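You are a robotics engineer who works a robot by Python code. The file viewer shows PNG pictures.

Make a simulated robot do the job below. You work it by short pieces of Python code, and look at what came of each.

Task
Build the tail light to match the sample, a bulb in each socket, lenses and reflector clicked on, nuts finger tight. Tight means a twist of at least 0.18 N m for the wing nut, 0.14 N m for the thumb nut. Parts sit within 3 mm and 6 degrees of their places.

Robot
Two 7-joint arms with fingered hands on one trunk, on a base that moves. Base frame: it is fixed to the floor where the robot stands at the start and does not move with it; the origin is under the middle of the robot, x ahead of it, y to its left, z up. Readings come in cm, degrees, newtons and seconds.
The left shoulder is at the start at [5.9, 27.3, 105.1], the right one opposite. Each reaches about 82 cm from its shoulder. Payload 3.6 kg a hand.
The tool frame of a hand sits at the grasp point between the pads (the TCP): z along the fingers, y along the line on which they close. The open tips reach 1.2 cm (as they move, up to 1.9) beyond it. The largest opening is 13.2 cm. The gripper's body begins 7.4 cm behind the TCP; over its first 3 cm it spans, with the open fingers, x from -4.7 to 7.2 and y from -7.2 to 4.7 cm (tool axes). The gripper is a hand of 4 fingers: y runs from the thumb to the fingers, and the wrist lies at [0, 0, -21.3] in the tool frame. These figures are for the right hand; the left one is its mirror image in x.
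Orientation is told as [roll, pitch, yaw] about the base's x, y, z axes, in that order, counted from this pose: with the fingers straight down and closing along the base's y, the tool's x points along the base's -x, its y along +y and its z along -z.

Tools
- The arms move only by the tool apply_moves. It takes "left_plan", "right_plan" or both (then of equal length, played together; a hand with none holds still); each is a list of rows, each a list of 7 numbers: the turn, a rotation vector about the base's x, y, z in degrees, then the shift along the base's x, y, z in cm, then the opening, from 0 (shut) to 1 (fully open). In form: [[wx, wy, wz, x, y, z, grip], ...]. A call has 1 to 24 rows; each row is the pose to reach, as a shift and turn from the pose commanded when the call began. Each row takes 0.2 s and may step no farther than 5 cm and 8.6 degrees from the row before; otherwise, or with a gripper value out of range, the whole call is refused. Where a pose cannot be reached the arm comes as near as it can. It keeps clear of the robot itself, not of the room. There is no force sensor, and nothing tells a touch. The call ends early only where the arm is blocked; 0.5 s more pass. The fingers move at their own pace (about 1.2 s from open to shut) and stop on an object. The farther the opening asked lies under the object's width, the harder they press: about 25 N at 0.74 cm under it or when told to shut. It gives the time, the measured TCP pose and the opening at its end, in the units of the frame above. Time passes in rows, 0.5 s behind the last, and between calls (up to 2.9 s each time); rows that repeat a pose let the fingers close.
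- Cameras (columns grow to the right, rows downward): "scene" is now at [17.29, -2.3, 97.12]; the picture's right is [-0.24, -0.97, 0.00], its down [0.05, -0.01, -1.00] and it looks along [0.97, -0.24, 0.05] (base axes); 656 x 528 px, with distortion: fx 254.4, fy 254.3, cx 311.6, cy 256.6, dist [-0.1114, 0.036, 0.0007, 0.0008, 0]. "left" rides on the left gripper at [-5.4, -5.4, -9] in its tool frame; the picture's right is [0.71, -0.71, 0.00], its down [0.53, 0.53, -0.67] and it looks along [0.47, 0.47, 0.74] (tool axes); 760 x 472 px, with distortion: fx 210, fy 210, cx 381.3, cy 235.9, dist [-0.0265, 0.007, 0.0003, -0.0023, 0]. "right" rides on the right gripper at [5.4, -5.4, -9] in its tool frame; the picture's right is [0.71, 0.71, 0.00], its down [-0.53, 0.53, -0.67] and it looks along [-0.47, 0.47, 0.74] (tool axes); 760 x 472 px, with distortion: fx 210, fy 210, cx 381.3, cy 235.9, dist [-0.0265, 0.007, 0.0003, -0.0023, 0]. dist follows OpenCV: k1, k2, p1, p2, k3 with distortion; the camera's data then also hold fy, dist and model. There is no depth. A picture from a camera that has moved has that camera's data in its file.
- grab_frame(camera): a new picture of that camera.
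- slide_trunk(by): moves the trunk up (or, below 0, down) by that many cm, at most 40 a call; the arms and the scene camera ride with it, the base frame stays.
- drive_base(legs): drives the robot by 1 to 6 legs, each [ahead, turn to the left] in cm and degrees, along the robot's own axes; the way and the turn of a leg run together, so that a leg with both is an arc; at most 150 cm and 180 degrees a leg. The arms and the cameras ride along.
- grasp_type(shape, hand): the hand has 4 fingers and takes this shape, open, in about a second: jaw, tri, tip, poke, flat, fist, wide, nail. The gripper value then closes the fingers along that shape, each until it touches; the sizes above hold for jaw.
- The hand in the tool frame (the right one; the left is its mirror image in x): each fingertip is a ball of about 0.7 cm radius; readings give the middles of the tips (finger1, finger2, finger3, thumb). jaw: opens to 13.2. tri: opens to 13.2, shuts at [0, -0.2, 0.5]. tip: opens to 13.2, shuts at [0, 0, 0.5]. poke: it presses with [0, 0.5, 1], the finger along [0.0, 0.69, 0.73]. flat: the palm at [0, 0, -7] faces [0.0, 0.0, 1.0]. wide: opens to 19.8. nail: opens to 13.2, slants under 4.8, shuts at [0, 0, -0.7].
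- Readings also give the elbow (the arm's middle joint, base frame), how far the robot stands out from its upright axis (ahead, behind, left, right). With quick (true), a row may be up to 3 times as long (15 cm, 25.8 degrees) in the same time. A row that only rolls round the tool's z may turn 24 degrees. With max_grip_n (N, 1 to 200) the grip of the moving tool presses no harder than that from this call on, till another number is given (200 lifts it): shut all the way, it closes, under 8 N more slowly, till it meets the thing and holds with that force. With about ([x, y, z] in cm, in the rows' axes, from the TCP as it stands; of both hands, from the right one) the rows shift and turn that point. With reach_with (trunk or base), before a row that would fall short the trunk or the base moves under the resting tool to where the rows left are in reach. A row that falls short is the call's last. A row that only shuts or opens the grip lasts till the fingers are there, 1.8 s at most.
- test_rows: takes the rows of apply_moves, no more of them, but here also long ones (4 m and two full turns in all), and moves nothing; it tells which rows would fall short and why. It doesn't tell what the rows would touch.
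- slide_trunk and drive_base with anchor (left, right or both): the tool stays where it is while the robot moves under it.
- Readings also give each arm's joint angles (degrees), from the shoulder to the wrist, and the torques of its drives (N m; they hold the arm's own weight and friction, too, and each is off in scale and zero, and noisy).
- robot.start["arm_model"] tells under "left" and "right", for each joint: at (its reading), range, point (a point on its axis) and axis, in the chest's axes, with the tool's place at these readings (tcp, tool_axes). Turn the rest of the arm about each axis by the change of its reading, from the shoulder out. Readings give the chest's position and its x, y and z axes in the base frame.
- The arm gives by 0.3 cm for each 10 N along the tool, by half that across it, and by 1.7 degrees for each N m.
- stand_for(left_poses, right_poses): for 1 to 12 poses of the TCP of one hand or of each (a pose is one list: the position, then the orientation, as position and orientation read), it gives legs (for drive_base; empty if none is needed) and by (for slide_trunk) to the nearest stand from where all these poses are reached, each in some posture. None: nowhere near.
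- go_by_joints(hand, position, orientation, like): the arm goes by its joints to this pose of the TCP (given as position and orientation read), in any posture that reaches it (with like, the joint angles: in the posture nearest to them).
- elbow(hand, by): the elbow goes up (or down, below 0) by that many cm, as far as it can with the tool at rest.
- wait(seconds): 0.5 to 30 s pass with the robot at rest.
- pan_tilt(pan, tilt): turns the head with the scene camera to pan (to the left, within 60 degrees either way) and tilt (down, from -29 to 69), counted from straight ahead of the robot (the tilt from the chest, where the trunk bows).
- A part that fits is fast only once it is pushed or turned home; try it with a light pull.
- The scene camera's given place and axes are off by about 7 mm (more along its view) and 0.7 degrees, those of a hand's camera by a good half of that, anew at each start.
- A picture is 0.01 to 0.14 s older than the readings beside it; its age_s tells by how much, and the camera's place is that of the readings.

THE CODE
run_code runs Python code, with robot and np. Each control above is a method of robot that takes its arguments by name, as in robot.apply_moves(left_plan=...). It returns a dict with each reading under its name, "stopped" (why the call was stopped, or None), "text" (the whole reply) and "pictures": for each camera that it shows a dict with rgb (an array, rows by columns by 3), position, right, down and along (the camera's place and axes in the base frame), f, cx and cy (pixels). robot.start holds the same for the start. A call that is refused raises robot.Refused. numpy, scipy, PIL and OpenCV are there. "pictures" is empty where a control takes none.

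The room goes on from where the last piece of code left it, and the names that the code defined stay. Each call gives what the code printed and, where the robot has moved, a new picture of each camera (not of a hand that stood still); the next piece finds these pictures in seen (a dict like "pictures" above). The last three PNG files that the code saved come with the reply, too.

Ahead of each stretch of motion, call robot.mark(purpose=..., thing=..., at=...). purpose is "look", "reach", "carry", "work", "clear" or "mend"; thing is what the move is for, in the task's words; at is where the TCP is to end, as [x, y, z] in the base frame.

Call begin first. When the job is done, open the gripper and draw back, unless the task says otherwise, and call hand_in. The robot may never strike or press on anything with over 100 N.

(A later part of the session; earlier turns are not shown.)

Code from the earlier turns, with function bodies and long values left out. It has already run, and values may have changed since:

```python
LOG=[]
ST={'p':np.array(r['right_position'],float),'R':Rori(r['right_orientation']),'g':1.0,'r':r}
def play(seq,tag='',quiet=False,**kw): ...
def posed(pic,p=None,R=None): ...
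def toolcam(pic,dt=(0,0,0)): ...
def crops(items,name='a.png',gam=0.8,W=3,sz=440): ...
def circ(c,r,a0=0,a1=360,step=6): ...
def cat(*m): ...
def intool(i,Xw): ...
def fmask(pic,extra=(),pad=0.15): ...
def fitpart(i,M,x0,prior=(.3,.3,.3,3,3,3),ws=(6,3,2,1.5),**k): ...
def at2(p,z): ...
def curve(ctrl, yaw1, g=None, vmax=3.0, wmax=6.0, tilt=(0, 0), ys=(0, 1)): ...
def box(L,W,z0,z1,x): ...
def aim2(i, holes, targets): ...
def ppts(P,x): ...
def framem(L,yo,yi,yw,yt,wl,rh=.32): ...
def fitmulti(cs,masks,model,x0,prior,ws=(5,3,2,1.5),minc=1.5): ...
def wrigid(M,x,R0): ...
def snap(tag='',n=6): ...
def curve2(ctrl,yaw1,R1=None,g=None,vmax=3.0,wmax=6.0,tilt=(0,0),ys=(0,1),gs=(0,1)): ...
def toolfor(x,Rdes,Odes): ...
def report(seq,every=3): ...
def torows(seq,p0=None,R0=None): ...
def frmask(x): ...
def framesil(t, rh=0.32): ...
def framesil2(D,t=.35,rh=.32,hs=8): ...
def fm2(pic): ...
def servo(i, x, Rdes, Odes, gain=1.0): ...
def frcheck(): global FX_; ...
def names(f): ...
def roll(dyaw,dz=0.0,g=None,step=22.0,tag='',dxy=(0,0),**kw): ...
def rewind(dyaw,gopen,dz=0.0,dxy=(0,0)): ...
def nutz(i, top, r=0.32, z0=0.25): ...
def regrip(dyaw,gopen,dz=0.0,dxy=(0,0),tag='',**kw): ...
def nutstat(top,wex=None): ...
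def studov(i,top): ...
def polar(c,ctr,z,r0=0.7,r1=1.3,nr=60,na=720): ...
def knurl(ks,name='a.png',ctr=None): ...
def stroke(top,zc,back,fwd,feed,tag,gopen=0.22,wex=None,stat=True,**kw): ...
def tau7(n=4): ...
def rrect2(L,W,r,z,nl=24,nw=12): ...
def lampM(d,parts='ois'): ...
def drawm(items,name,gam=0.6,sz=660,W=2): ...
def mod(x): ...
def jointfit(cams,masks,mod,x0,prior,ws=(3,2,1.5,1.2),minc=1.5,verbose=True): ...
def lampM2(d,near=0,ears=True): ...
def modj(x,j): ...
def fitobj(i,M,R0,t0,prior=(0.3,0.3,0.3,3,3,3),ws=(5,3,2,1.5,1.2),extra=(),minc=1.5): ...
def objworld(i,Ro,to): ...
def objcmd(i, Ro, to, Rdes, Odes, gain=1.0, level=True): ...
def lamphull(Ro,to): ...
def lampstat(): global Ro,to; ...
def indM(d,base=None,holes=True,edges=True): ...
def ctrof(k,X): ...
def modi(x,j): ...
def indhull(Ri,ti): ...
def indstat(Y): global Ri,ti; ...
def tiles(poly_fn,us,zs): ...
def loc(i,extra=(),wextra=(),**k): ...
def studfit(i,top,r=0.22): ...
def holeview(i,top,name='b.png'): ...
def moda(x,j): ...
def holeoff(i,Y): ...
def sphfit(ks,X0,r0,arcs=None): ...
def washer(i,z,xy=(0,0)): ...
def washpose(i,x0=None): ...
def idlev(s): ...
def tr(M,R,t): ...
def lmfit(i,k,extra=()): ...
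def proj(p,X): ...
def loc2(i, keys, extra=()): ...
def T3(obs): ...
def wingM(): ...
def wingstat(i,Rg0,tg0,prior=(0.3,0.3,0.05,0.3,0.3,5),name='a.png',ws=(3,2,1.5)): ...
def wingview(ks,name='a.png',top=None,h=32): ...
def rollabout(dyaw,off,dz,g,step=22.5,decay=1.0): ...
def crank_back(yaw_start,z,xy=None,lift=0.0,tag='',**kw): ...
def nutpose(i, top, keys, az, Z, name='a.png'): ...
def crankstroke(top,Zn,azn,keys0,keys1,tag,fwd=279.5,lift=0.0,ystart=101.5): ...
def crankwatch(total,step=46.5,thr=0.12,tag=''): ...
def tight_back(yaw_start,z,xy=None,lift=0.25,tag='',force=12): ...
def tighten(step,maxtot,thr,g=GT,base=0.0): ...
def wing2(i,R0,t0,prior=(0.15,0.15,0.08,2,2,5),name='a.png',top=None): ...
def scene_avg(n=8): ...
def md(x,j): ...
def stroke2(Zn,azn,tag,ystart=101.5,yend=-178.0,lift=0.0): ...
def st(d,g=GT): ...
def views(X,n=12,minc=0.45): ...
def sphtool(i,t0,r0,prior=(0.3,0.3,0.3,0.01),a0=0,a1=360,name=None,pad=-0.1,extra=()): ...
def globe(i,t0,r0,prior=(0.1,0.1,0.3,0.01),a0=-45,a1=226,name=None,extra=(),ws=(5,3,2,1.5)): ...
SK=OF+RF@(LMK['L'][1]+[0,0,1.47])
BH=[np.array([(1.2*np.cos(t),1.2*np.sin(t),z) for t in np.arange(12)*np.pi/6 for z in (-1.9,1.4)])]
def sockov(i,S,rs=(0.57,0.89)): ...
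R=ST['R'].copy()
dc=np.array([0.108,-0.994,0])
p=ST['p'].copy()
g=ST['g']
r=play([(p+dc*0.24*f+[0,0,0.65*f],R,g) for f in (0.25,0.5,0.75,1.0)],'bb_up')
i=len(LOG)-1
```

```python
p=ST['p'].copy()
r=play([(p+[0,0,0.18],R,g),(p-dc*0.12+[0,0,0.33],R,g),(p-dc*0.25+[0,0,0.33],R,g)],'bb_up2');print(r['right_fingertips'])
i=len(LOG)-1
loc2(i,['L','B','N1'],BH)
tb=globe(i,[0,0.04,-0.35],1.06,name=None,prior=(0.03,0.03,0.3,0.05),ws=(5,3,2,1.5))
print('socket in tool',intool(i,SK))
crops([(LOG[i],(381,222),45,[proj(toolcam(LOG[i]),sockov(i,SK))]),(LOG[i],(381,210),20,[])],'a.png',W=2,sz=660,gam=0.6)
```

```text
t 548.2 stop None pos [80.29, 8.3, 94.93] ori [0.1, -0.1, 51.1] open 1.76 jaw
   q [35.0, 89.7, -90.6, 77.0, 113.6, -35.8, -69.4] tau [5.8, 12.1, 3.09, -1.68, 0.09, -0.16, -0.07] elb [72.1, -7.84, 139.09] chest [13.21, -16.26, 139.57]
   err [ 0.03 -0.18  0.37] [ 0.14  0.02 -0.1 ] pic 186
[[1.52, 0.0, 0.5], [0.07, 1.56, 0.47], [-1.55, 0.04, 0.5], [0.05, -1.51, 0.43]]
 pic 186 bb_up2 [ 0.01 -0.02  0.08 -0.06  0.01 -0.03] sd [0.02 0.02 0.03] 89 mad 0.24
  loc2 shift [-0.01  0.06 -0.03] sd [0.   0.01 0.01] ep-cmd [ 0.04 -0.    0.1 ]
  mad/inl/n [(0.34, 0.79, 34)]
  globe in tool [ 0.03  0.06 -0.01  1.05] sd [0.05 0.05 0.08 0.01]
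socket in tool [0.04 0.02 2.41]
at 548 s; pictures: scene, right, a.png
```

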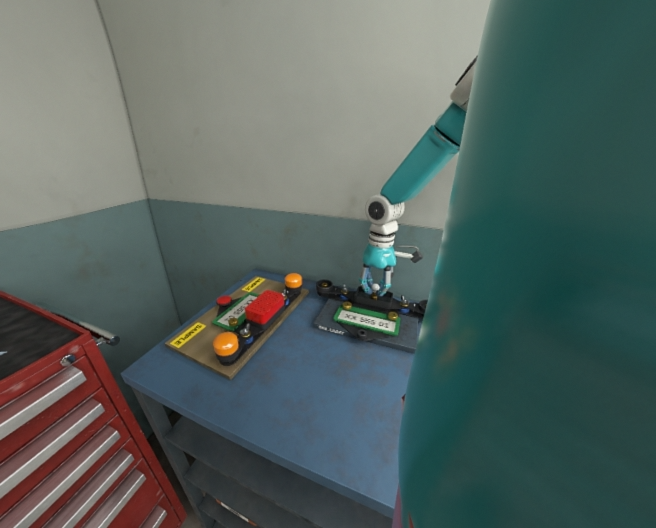

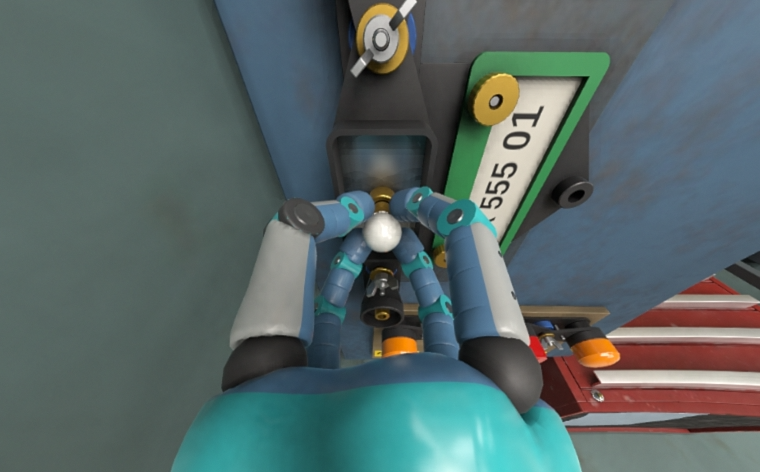

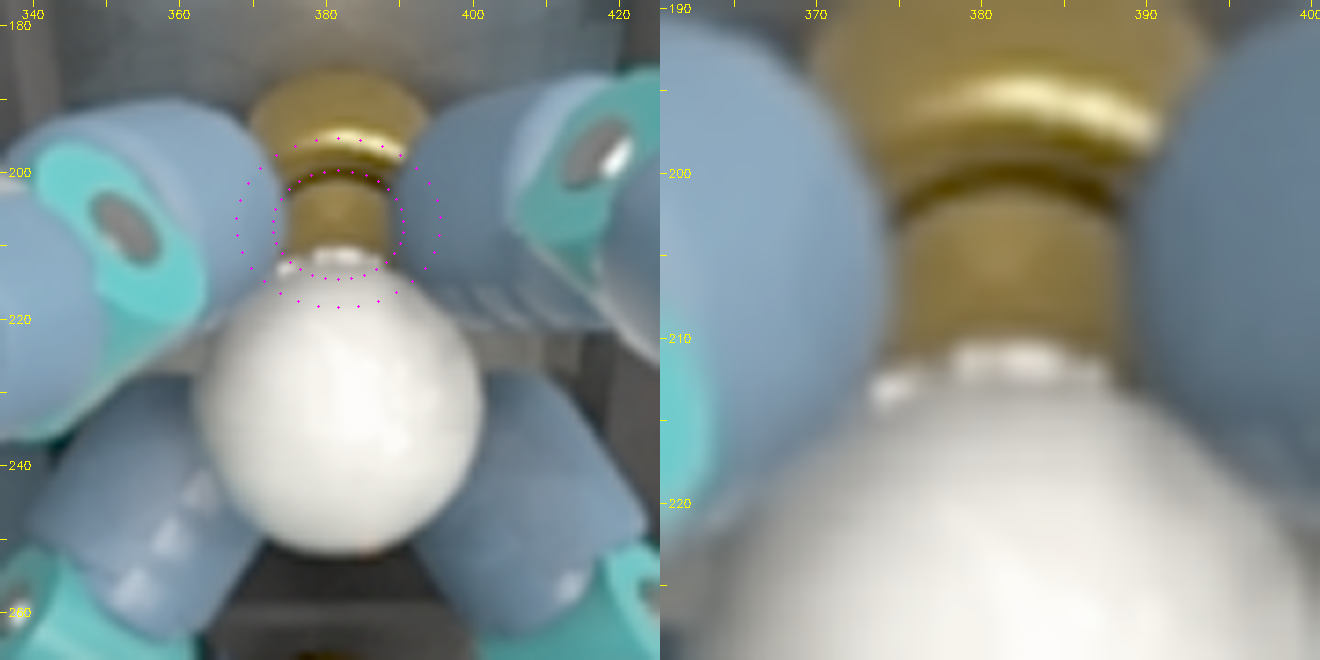

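```python
robot.mark(purpose='work',thing='big bulb',at=[80.25,8.46,93.9])
p=ST['p'].copy()
r=play([(p-dc*0.02+[0,0,-z],R,g) for z in (0.15,0.3,0.45,0.6)],'bb_in4');print(r['right_fingertips'])
i=len(LOG)-1
loc2(i,['L','B','N1'],BH)
tb=globe(i,[0,0.04,0],1.06,name=None,prior=(0.03,0.03,0.3,0.05),ws=(5,3,2,1.5))
print('socket in tool',intool(i,SK),'globe above socket',intool(i,SK)[2]-tb[2])
crops([(LOG[i],(381,222),45,[proj(toolcam(LOG[i]),sockov(i,SK))]),(LOG[i],(381,210),20,[])],'a.png',W=2,sz=660,gam=0.6)
```

```text
t 549.2 stop None pos [80.31, 8.43, 94.22] ori [0.1, -0.1, 51.1] open 1.76 jaw
   q [34.5, 88.6, -90.5, 76.0, 113.7, -35.4, -69.5] tau [5.14, 12.14, 2.64, -1.19, -0.07, 0.0, 0.02] elb [72.21, -7.46, 138.47] chest [13.21, -16.25, 139.57]
   err [ 0.06 -0.07  0.26] [ 0.14  0.02 -0.1 ] pic 187
[[1.52, 0.0, 0.5], [0.07, 1.56, 0.47], [-1.55, 0.04, 0.5], [0.05, -1.51, 0.43]]
 pic 187 bb_in4 [-0.05  0.04  0.06  0.01  0.02 -0.01] sd [0.02 0.02 0.03] 87 mad 0.18
  loc2 shift [-0.03  0.06 -0.03] sd [0.   0.   0.01] ep-cmd [-0.03  0.09  0.05]
  mad/inl/n [(0.38, 0.76, 34)]
  globe in tool [ 0.02  0.07 -0.01  1.04] sd [0.05 0.05 0.08 0.01]
socket in tool [ 0.09 -0.11  1.76] globe above socket 1.77151535141346
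at 549 s; pictures: scene, right, a.png
```

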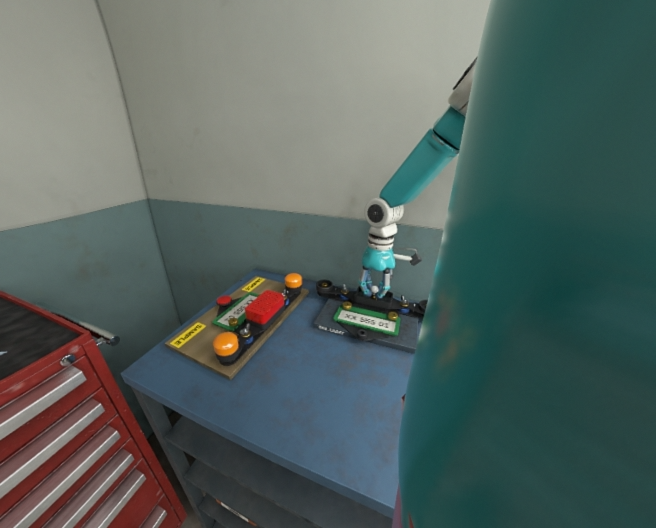

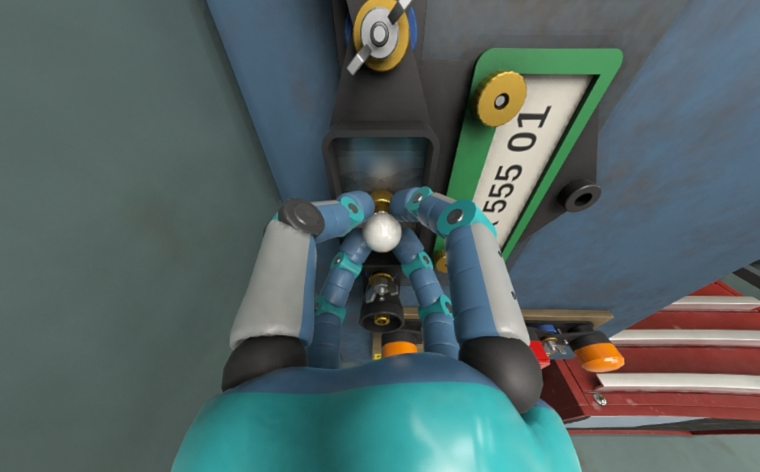

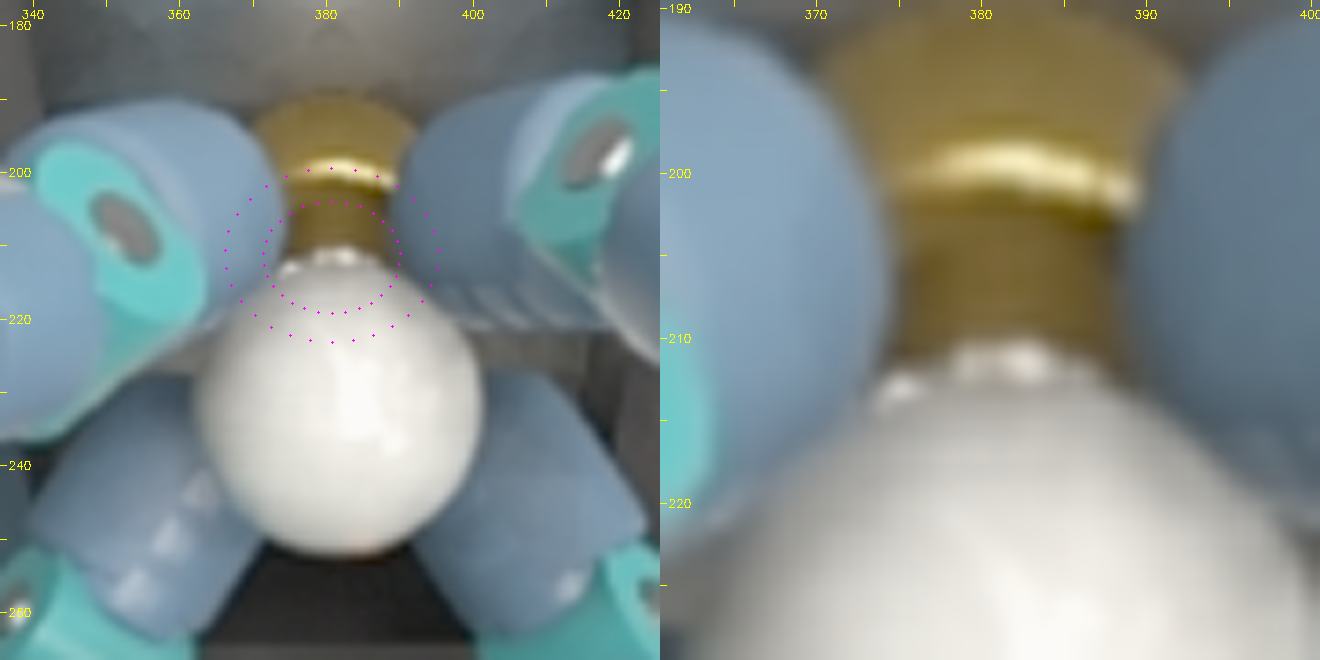

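```python
p=ST['p'].copy()
r=play([(p+dc*0.1*min(1,z/0.3)+[0,0,-z],R,g) for z in (0.2,0.4,0.6)],'bb_in5');print(r['right_fingertips'])
i=len(LOG)-1
loc2(i,['L','B','N1'],BH)
s=intool(i,SK)
tb=globe(i,[s[0],s[1],-0.1],1.05,name=None,prior=(0.03,0.03,0.3,0.05),ws=(5,3,2,1.5))
print('socket in tool',s,'globe above socket',s[2]-tb[2])
crops([(LOG[i],(381,222),45,[proj(toolcam(LOG[i]),sockov(i,SK))]),(LOG[i],(381,210),20,[])],'a.png',W=2,sz=660,gam=0.6)
```

```text
t 550.2 stop None pos [80.2, 8.34, 93.67] ori [0.1, -0.1, 51.1] open 1.76 jaw
   q [33.9, 87.7, -90.4, 75.0, 114.0, -35.1, -70.0] tau [5.63, 12.21, 2.87, -1.57, 0.0, -0.13, -0.03] elb [71.97, -7.45, 137.67] chest [13.21, -16.26, 139.57]
   err [-0.06 -0.06  0.31] [ 0.14  0.02 -0.1 ] pic 188
[[1.52, 0.0, 0.5], [0.07, 1.56, 0.47], [-1.55, 0.04, 0.5], [0.05, -1.51, 0.43]]
 pic 188 bb_in5 [-0.01 -0.02  0.02 -0.05 -0.04 -0.03] sd [0.02 0.02 0.03] 92 mad 0.26
  loc2 shift [-0.01  0.07 -0.05] sd [0.   0.   0.01] ep-cmd [-0.04  0.08  0.01]
  mad/inl/n [(0.36, 0.79, 34)]
  globe in tool [ 0.09 -0.02 -0.14  1.03] sd [0.04 0.04 0.07 0.01]
socket in tool [ 0.01 -0.04  1.13] globe above socket 1.2666631947065
at 551 s; pictures: scene, right, a.png
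```

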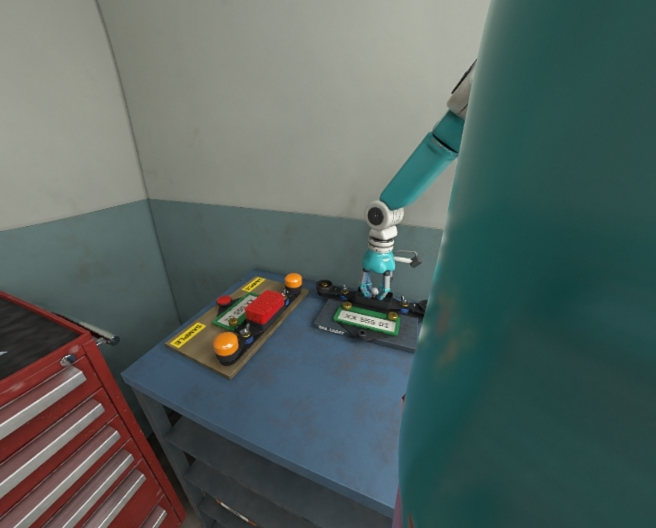

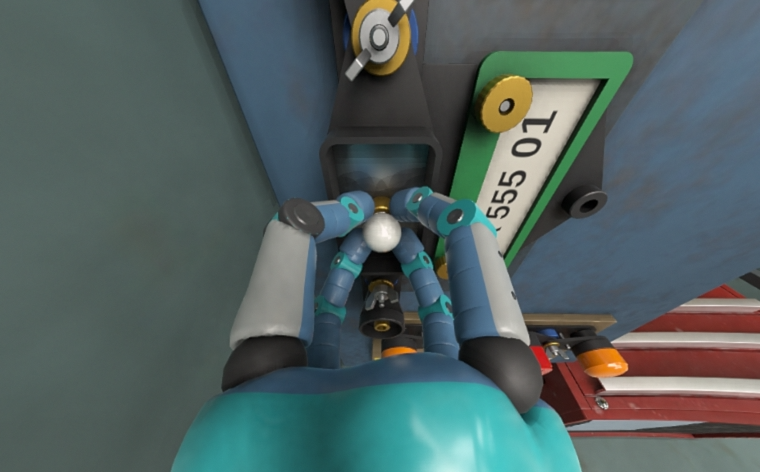

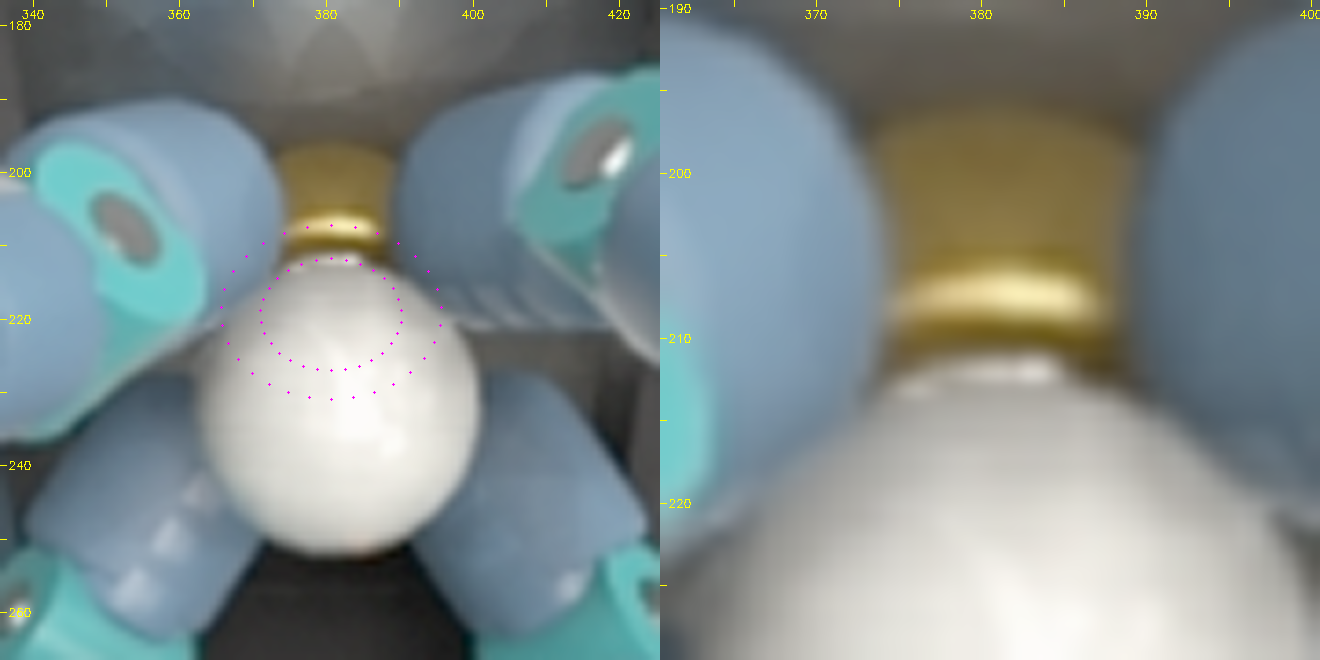

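```python
def globew(i,top,h0,r0,name=None,a0=-45,a1=226,extra=()):
    # globe on the socket's axis: height above the socket top
    s=intool(i,top)
    t=globe(i,[s[0],s[1],s[2]-h0],r0,name=name,prior=(0.02,0.02,0.3,0.05),ws=(5,3,2,1.5),a0=a0,a1=a1)
    print('  socket in tool',s.round(2),'globe above socket %.3f'%(s[2]-t[2]));return s[2]-t[2]
p=ST['p'].copy();xy=p[:2]+dc[:2]*0.03
seq=[(np.r_[xy,z],R,gg) for z,gg in ((93.45,0.19),(94.3,0.2),(95.4,0.18),(96.1,0.08),(96.1,0.0))]
r=play(seq,'bb_top',max_grip_n=15);print(r['right_fingertips'])
i=len(LOG)-1;loc2(i,['L','B','N1'],BH);tau0=np.array(r['right_joint torques'])
r=play([(np.r_[xy,z],R,0.0) for z in (95.85,95.6,95.4,95.25)],'bb_press');print(r['right_fingertips'])
i=len(LOG)-1;loc2(i,['L','B','N1'],BH);print('socket',intool(i,SK))
crops([(LOG[k],(381,205),45,[proj(toolcam(LOG[k]),sockov(k,SK))]) for k in (i-1,i)],'a.png',W=2,sz=660,gam=0.6)
```

```text
t 556.2 stop None pos [80.24, 8.22, 96.35] ori [0.1, -0.1, 51.1] open 0.0 jaw
   q [39.0, 92.1, -94.7, 79.6, 114.5, -35.8, -69.2] tau [5.31, 11.52, 2.86, -1.3, 0.01, -0.06, -0.02] elb [72.05, -7.82, 140.41] chest [13.2, -16.17, 139.26]
   err [-0.03 -0.15  0.25] [ 0.14  0.02 -0.1 ] pic 189
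[[0.7, -0.01, 0.65], [-0.05, 0.53, 0.59], [-0.68, 0.08, 0.51], [-0.07, -0.55, 0.65]]
 pic 189 bb_top [ 0.03 -0.02  0.02  0.   -0.   -0.11] sd [0.03 0.03 0.03] 89 mad 0.27
  loc2 shift [-0.01  0.09 -0.04] sd [0.   0.01 0.01] ep-cmd [ 0.04  0.03 -0.03]
t 557.2 stop None pos [80.19, 8.27, 95.77] ori [0.2, -0.2, 51.1] open 0.0 jaw
   q [38.5, 91.3, -94.5, 78.7, 114.8, -35.4, -69.5] tau [3.76, 9.59, 1.98, -1.22, -0.13, 0.06, -0.02] elb [72.22, -7.91, 139.87] chest [13.15, -16.43, 139.29]
   err [-0.08 -0.1   0.52] [ 0.28  0.03 -0.1 ] pic 190
[[0.64, 0.0, 0.61], [-0.05, 0.53, 0.59], [-0.64, 0.03, 0.47], [-0.02, -0.46, 0.54]]
 pic 190 bb_press [ 0.03  0.03  0.19 -0.    0.13 -0.15] sd [0.02 0.02 0.03] 86 mad 0.26
  loc2 shift [-0.01  0.12 -0.  ] sd [0.   0.   0.01] ep-cmd [-0.02  0.11  0.37]
socket [ 0.02 -0.03  3.37]
at 557 s; pictures: scene, right, a.png
```

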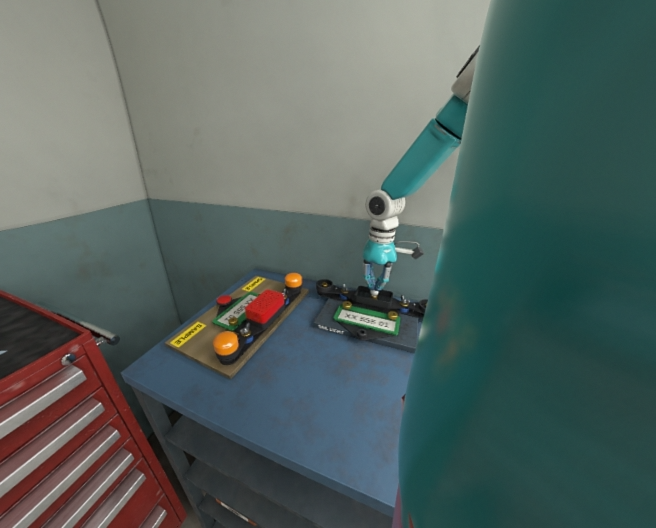

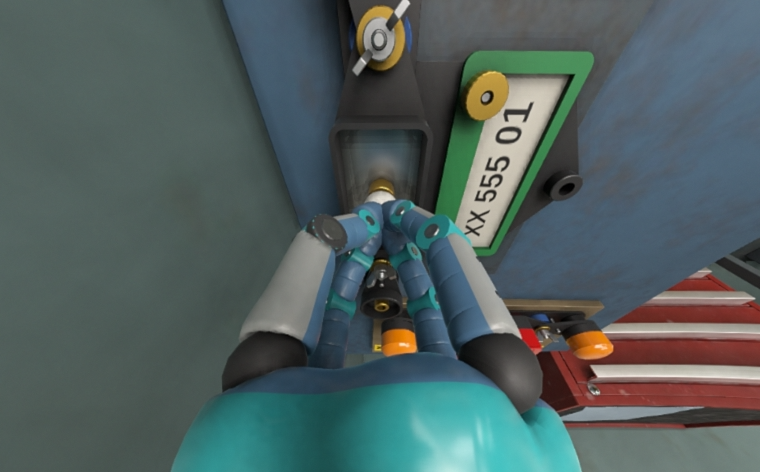

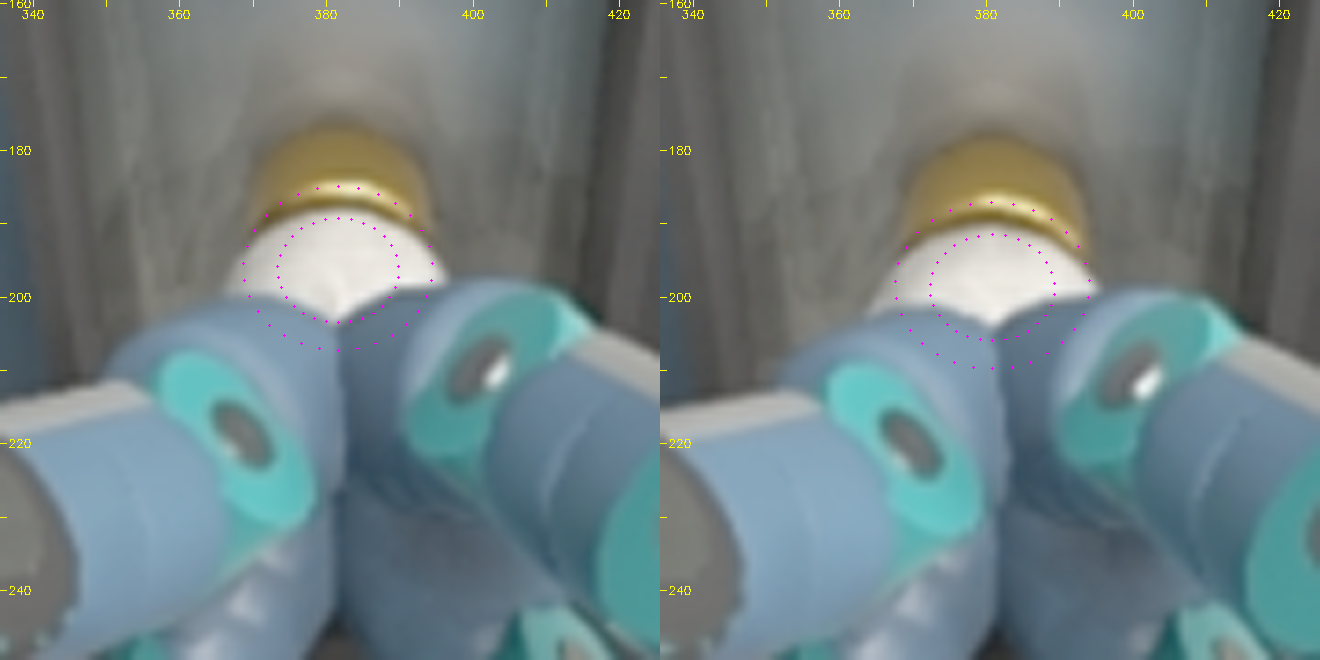

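```python
xy=ST['p'][:2]+dc[:2]*0.04
seq=[(np.r_[xy,z],R,gg) for z,gg in ((95.9,0.0),(95.9,0.17),(95.0,0.2),(94.1,0.2),(93.55,0.19),(93.55,0.125))]
r=play(seq[:5],max_grip_n=15,quiet=True)
r=play(seq[5:],'bb_pull0',max_grip_n=1.5);print(r['right_fingertips'])
i=len(LOG)-1;loc2(i,['L','B','N1'],BH);globew(i,SK,1.2,1.04)
r=play([(np.r_[xy,z],R,0.125) for z in (93.75,93.95)],'bb_pull1');print(r['right_fingertips'])
i=len(LOG)-1;loc2(i,['L','B','N1'],BH);globew(i,SK,1.3,1.04)
crops([(LOG[k],(381,215),45,[proj(toolcam(LOG[k]),sockov(k,SK))]) for k in (i-1,i)],'a.png',W=2,sz=660,gam=0.6)
```

```text
t 560.1 stop None pos [80.23, 8.21, 93.95] ori [0.1, -0.1, 51.1] open 2.12 jaw
   q [36.5, 88.5, -93.9, 76.0, 115.4, -34.2, -70.4] tau [5.56, 12.42, 2.79, -1.4, -0.01, -0.07, -0.03] elb [71.74, -7.28, 138.52] chest [13.23, -16.25, 139.25]
   err [-0.04 -0.12  0.4 ] [ 0.14  0.02 -0.1 ] pic 191
[[1.61, -0.01, 0.49], [0.07, 1.65, 0.52], [-1.58, -0.06, 0.51], [0.02, -1.56, 0.51]]
 pic 191 bb_pull0 [-0.03 -0.    0.03 -0.05 -0.05  0.  ] sd [0.02 0.02 0.03] 93 mad 0.23
  loc2 shift [ 0.01  0.05 -0.03] sd [0.   0.   0.01] ep-cmd [-0.03 -0.    0.12]
  mad/inl/n [(0.32, 0.88, 34)]
  globe in tool [0.04 0.08 0.09 1.01] sd [0.02 0.02 0.04 0.01]
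  socket in tool [-0.1   0.08  1.43] globe above socket 1.340
t 561.0 stop None pos [80.3, 8.22, 94.25] ori [0.1, -0.1, 51.1] open 1.93 jaw
   q [36.7, 89.1, -93.8, 76.4, 115.2, -34.5, -70.3] tau [5.36, 11.53, 2.86, -1.55, 0.05, -0.11, -0.07] elb [72.01, -7.32, 138.72] chest [13.23, -16.25, 139.25]
   err [ 0.03 -0.11  0.3 ] [ 0.14  0.02 -0.1 ] pic 192
[[1.32, 0.05, 0.48], [-0.03, 1.49, 0.55], [-1.42, 0.02, 0.35], [-0.03, -1.53, 0.6]]
 pic 192 bb_pull1 [ 0.02 -0.    0.07 -0.01  0.03 -0.05] sd [0.02 0.02 0.03] 89 mad 0.26
  loc2 shift [-0.01  0.08 -0.03] sd [0.   0.01 0.01] ep-cmd [0.04 0.04 0.07]
  mad/inl/n [(0.64, 0.47, 30)]
  globe in tool [-0.03  0.01  0.37  1.07] sd [0.02 0.02 0.04 0.01]
  socket in tool [-0.03  0.1   1.78] globe above socket 1.409
at 562 s; pictures: scene, right, a.png
```

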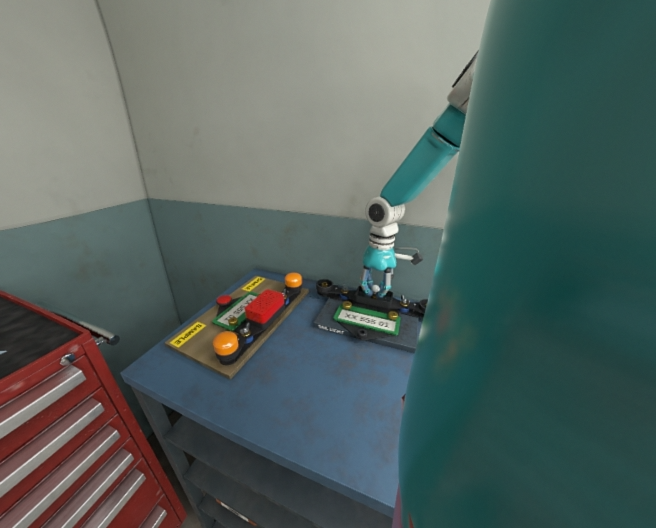

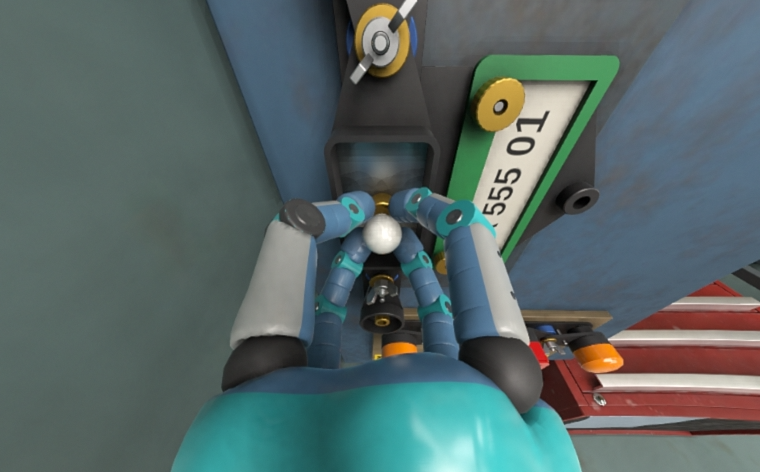

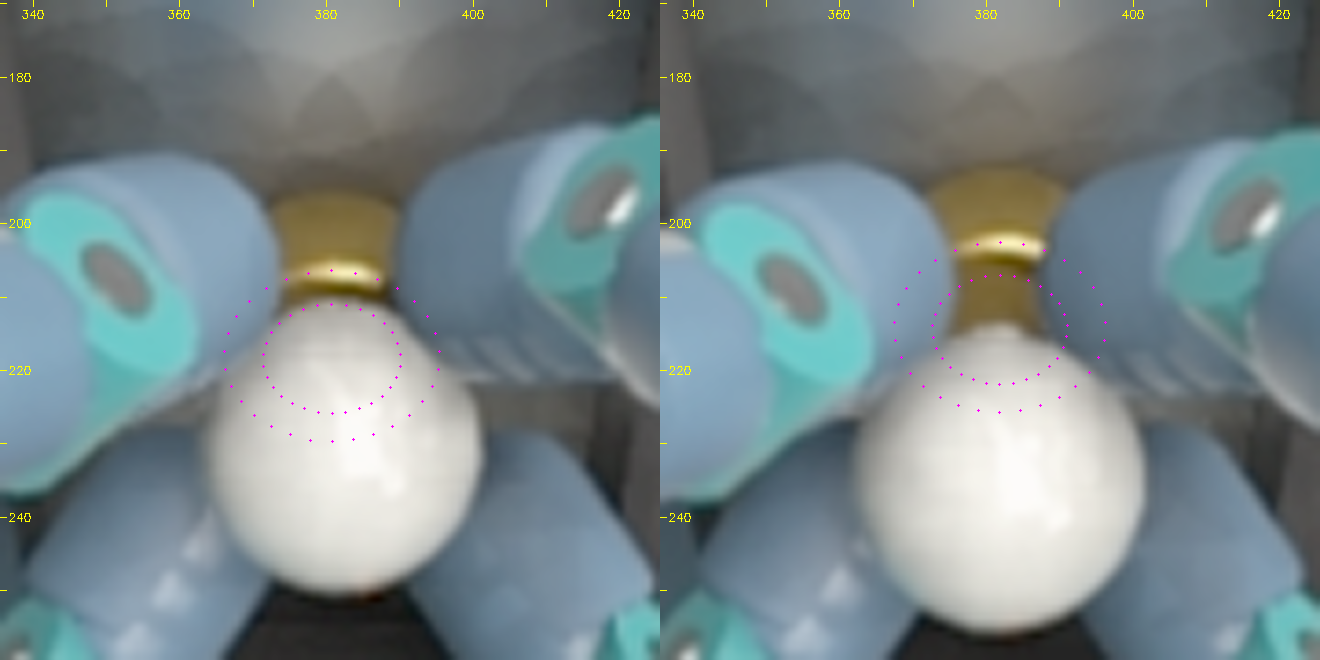

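```python
xy=ST['p'][:2]-dc[:2]*0.05
seq=[(np.r_[xy,z],R,gg) for z,gg in ((93.75,0.125),(93.55,0.125),(93.4,0.125),(93.4,0.15),(93.4,0.19))]
r=play(seq,'bb_back',max_grip_n=3);print(r['right_fingertips'])
i=len(LOG)-1;loc2(i,['L','B','N1'],BH);globew(i,SK,1.2,1.04)
crops([(LOG[k],(381,215),45,[proj(toolcam(LOG[k]),sockov(k,SK))]) for k in (188,i)],'a.png',W=2,sz=660,gam=0.6)
```

```text
t 565.8 stop None pos [80.34, 8.27, 93.51] ori [0.1, -0.1, 51.1] open 2.31 jaw
   q [36.2, 88.1, -93.6, 75.4, 115.4, -34.3, -70.5] tau [5.48, 11.84, 2.72, -1.32, -0.01, -0.07, -0.01] elb [72.01, -7.37, 138.09] chest [13.23, -16.25, 139.25]
   err [ 0.07 -0.11  0.11] [ 0.14  0.02 -0.1 ] pic 193
[[1.89, 0.06, 0.51], [0.0, 1.86, 0.54], [-1.92, 0.0, 0.51], [0.05, -1.96, 0.62]]
 pic 193 bb_back [-0.05 -0.02  0.1  -0.04  0.03 -0.08] sd [0.02 0.02 0.03] 93 mad 0.24
  loc2 shift [-0.    0.08 -0.02] sd [0.   0.01 0.01] ep-cmd [-0.01  0.07  0.05]
  mad/inl/n [(0.17, 0.79, 34)]
  globe in tool [0.04 0.02 0.18 1.1 ] sd [0.03 0.03 0.04 0.01]
  socket in tool [0.   0.01 1.2 ] globe above socket 1.024
at 566 s; pictures: scene, right, a.png
```

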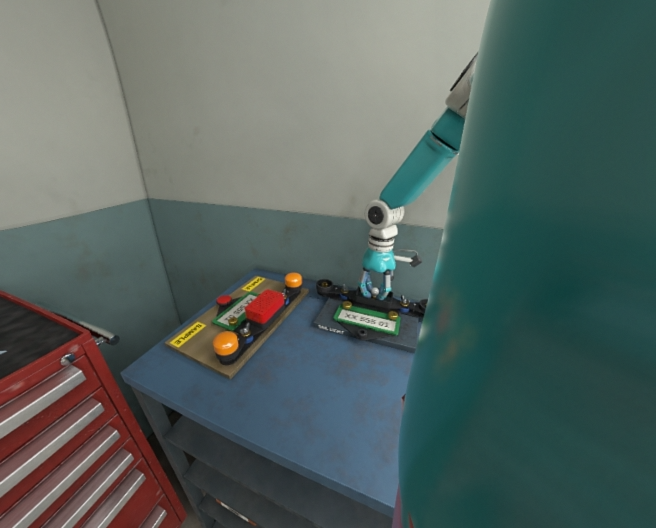

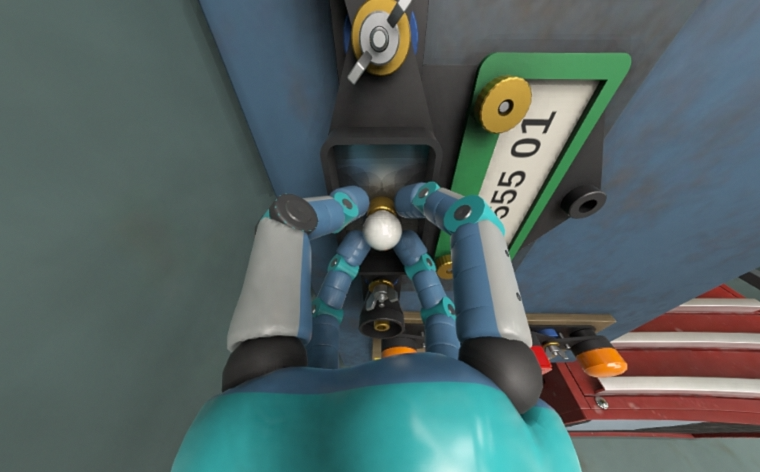

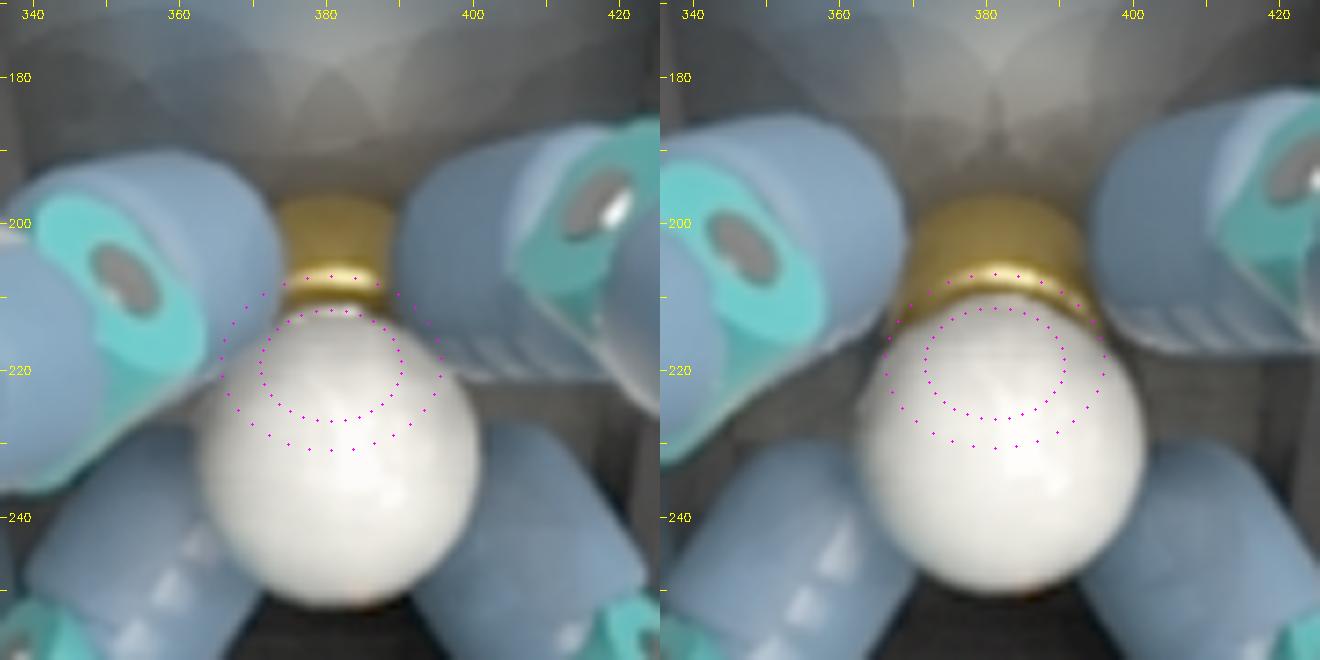

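```python
X=[62.3,-48.7,89.7]
cand=views(X,14)
for c in cand: print(c)
ks=[176,177,179,15,4,46]
crops([(LOG[k],ctrof(k,X),h,[]) for k,h in zip(ks,(70,80,70,80,45,35))],'a.png',W=3,sz=600,gam=0.7)
```

```text
(12.5, 177, 'bb_low', [243.0, 146.0], 54)
(12.5, 178, 'bb_grip', [243.0, 146.0], 54)
(14.6, 179, 'bb_lift', [265.0, 128.0], 60)
(15.2, 176, 'bb_hover', [270.0, 126.0], 61)
(16.7, 6, 'sp1_grip', [367.0, 294.0], 32)
(18.2, 5, 'sp1_hover', [366.0, 267.0], 39)
(18.5, 71, 'th2_grip', [187.0, 259.0], 29)
(19.0, 43, 'frame_down', [394.0, 331.0], 23)
(19.0, 44, 'frame_pinch', [394.0, 331.0], 23)
(19.5, 115, 'w2_pinch', [366.0, 333.0], 23)
(19.8, 45, 'frame_lift1', [393.0, 312.0], 28)
(20.8, 4, 'partsB', [365.0, 225.0], 50)
(20.9, 114, 'w2_hover', [369.0, 301.0], 30)
(21.1, 116, 'w2_lift', [369.0, 298.0], 31)
at 566 s; pictures: a.png
```

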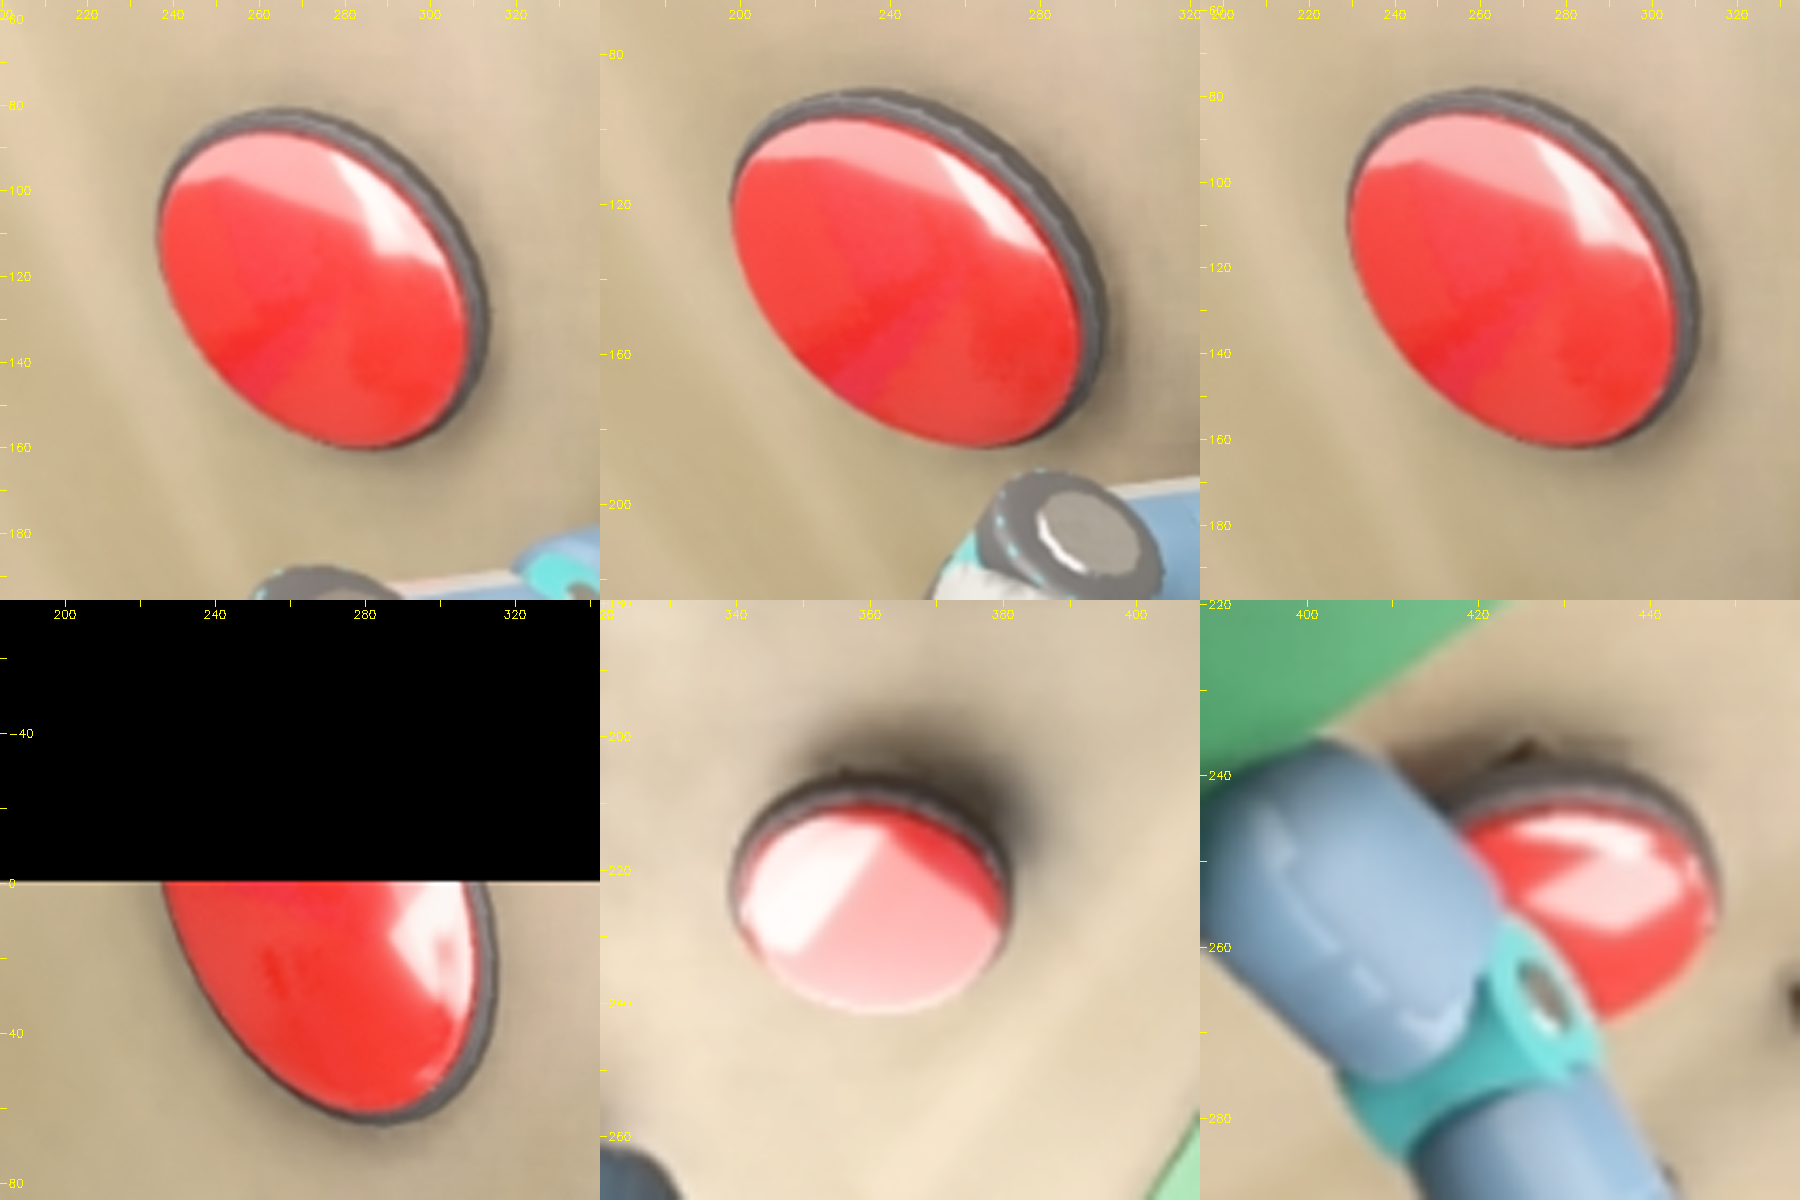

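```python
ks=[6,5,71,43,115,114]
crops([(LOG[k],ctrof(k,[62.3,-48.5,89.4]),h,[]) for k,h in zip(ks,(38,36,45,34,34,32))],'a.png',W=3,sz=600,gam=0.6)
```

```text
at 566 s; pictures: a.png
```

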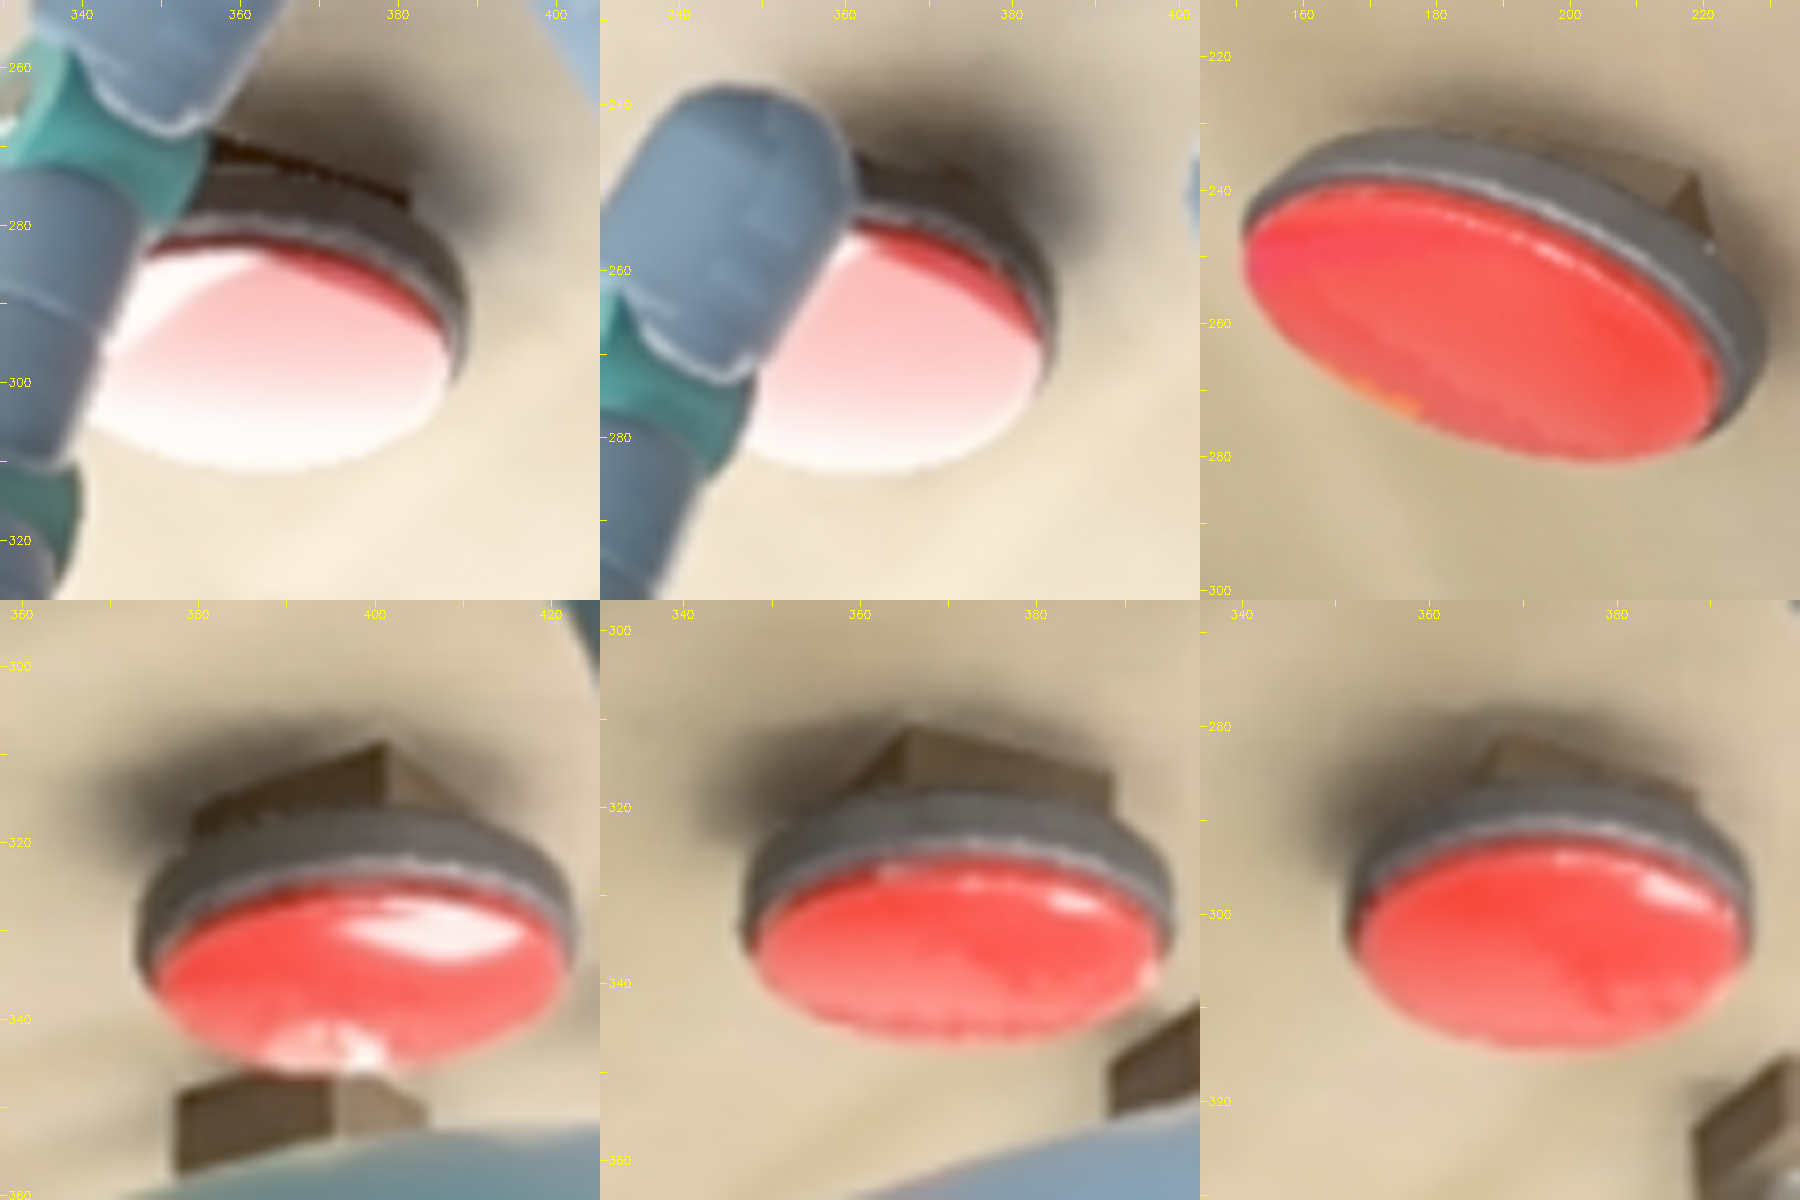

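```python
def azto(c,xy): d=c['position'][:2]-np.array(xy[:2]);return np.degrees(np.arctan2(d[1],d[0]))
ks=[176,177,179,43,115,71,114]
cams=[posed(LOG[k]) for k in ks];ms=[fmask(LOG[k],pad=0) if k in (176,177,179) else None for k in ks]
A=[azto(c,[62.2,-48.5]) for c in cams]
def md(x,j):
    a=A[j]
    return cat(circ((x[0],x[1],x[2]),x[3],a-70,a+71,7),circ((x[0],x[1],x[4]),x[5],a-75,a+76,7),circ((x[0],x[1],x[6]),x[7],a+115,a+246,7))
x0=[62.2,-48.45,89.2,2.0,89.75,1.9,90.0,1.8]
x,sd=jointfit(cams,ms,md,x0,[.3,.3,.3,.2,.3,.2,.3,.2],ws=(6,4,3,2,1.5));print(x,sd)
crops([(LOG[k],ctrof(k,[x[0],x[1],89.6]),h,[proj(cams[j],md(x,j)[0])]) for j,(k,h) in enumerate(zip(ks[:6],(55,65,55,34,34,45)))],'a.png',W=3,sz=600,gam=0.6)
```

```text
mad/inl/n [(0.63, 0.48, 62), (0.26, 0.77, 62), (0.6, 0.5, 56), (0.48, 0.64, 61), (0.38, 0.8, 61), (0.58, 0.53, 59), (0.21, 0.82, 62)]
[ 61.91 -48.84  89.83   1.87  90.05   1.9   90.04   1.94] [0.01 0.   0.01 0.01 0.01 0.01 0.01 0.01]
at 566 s; pictures: a.png
```

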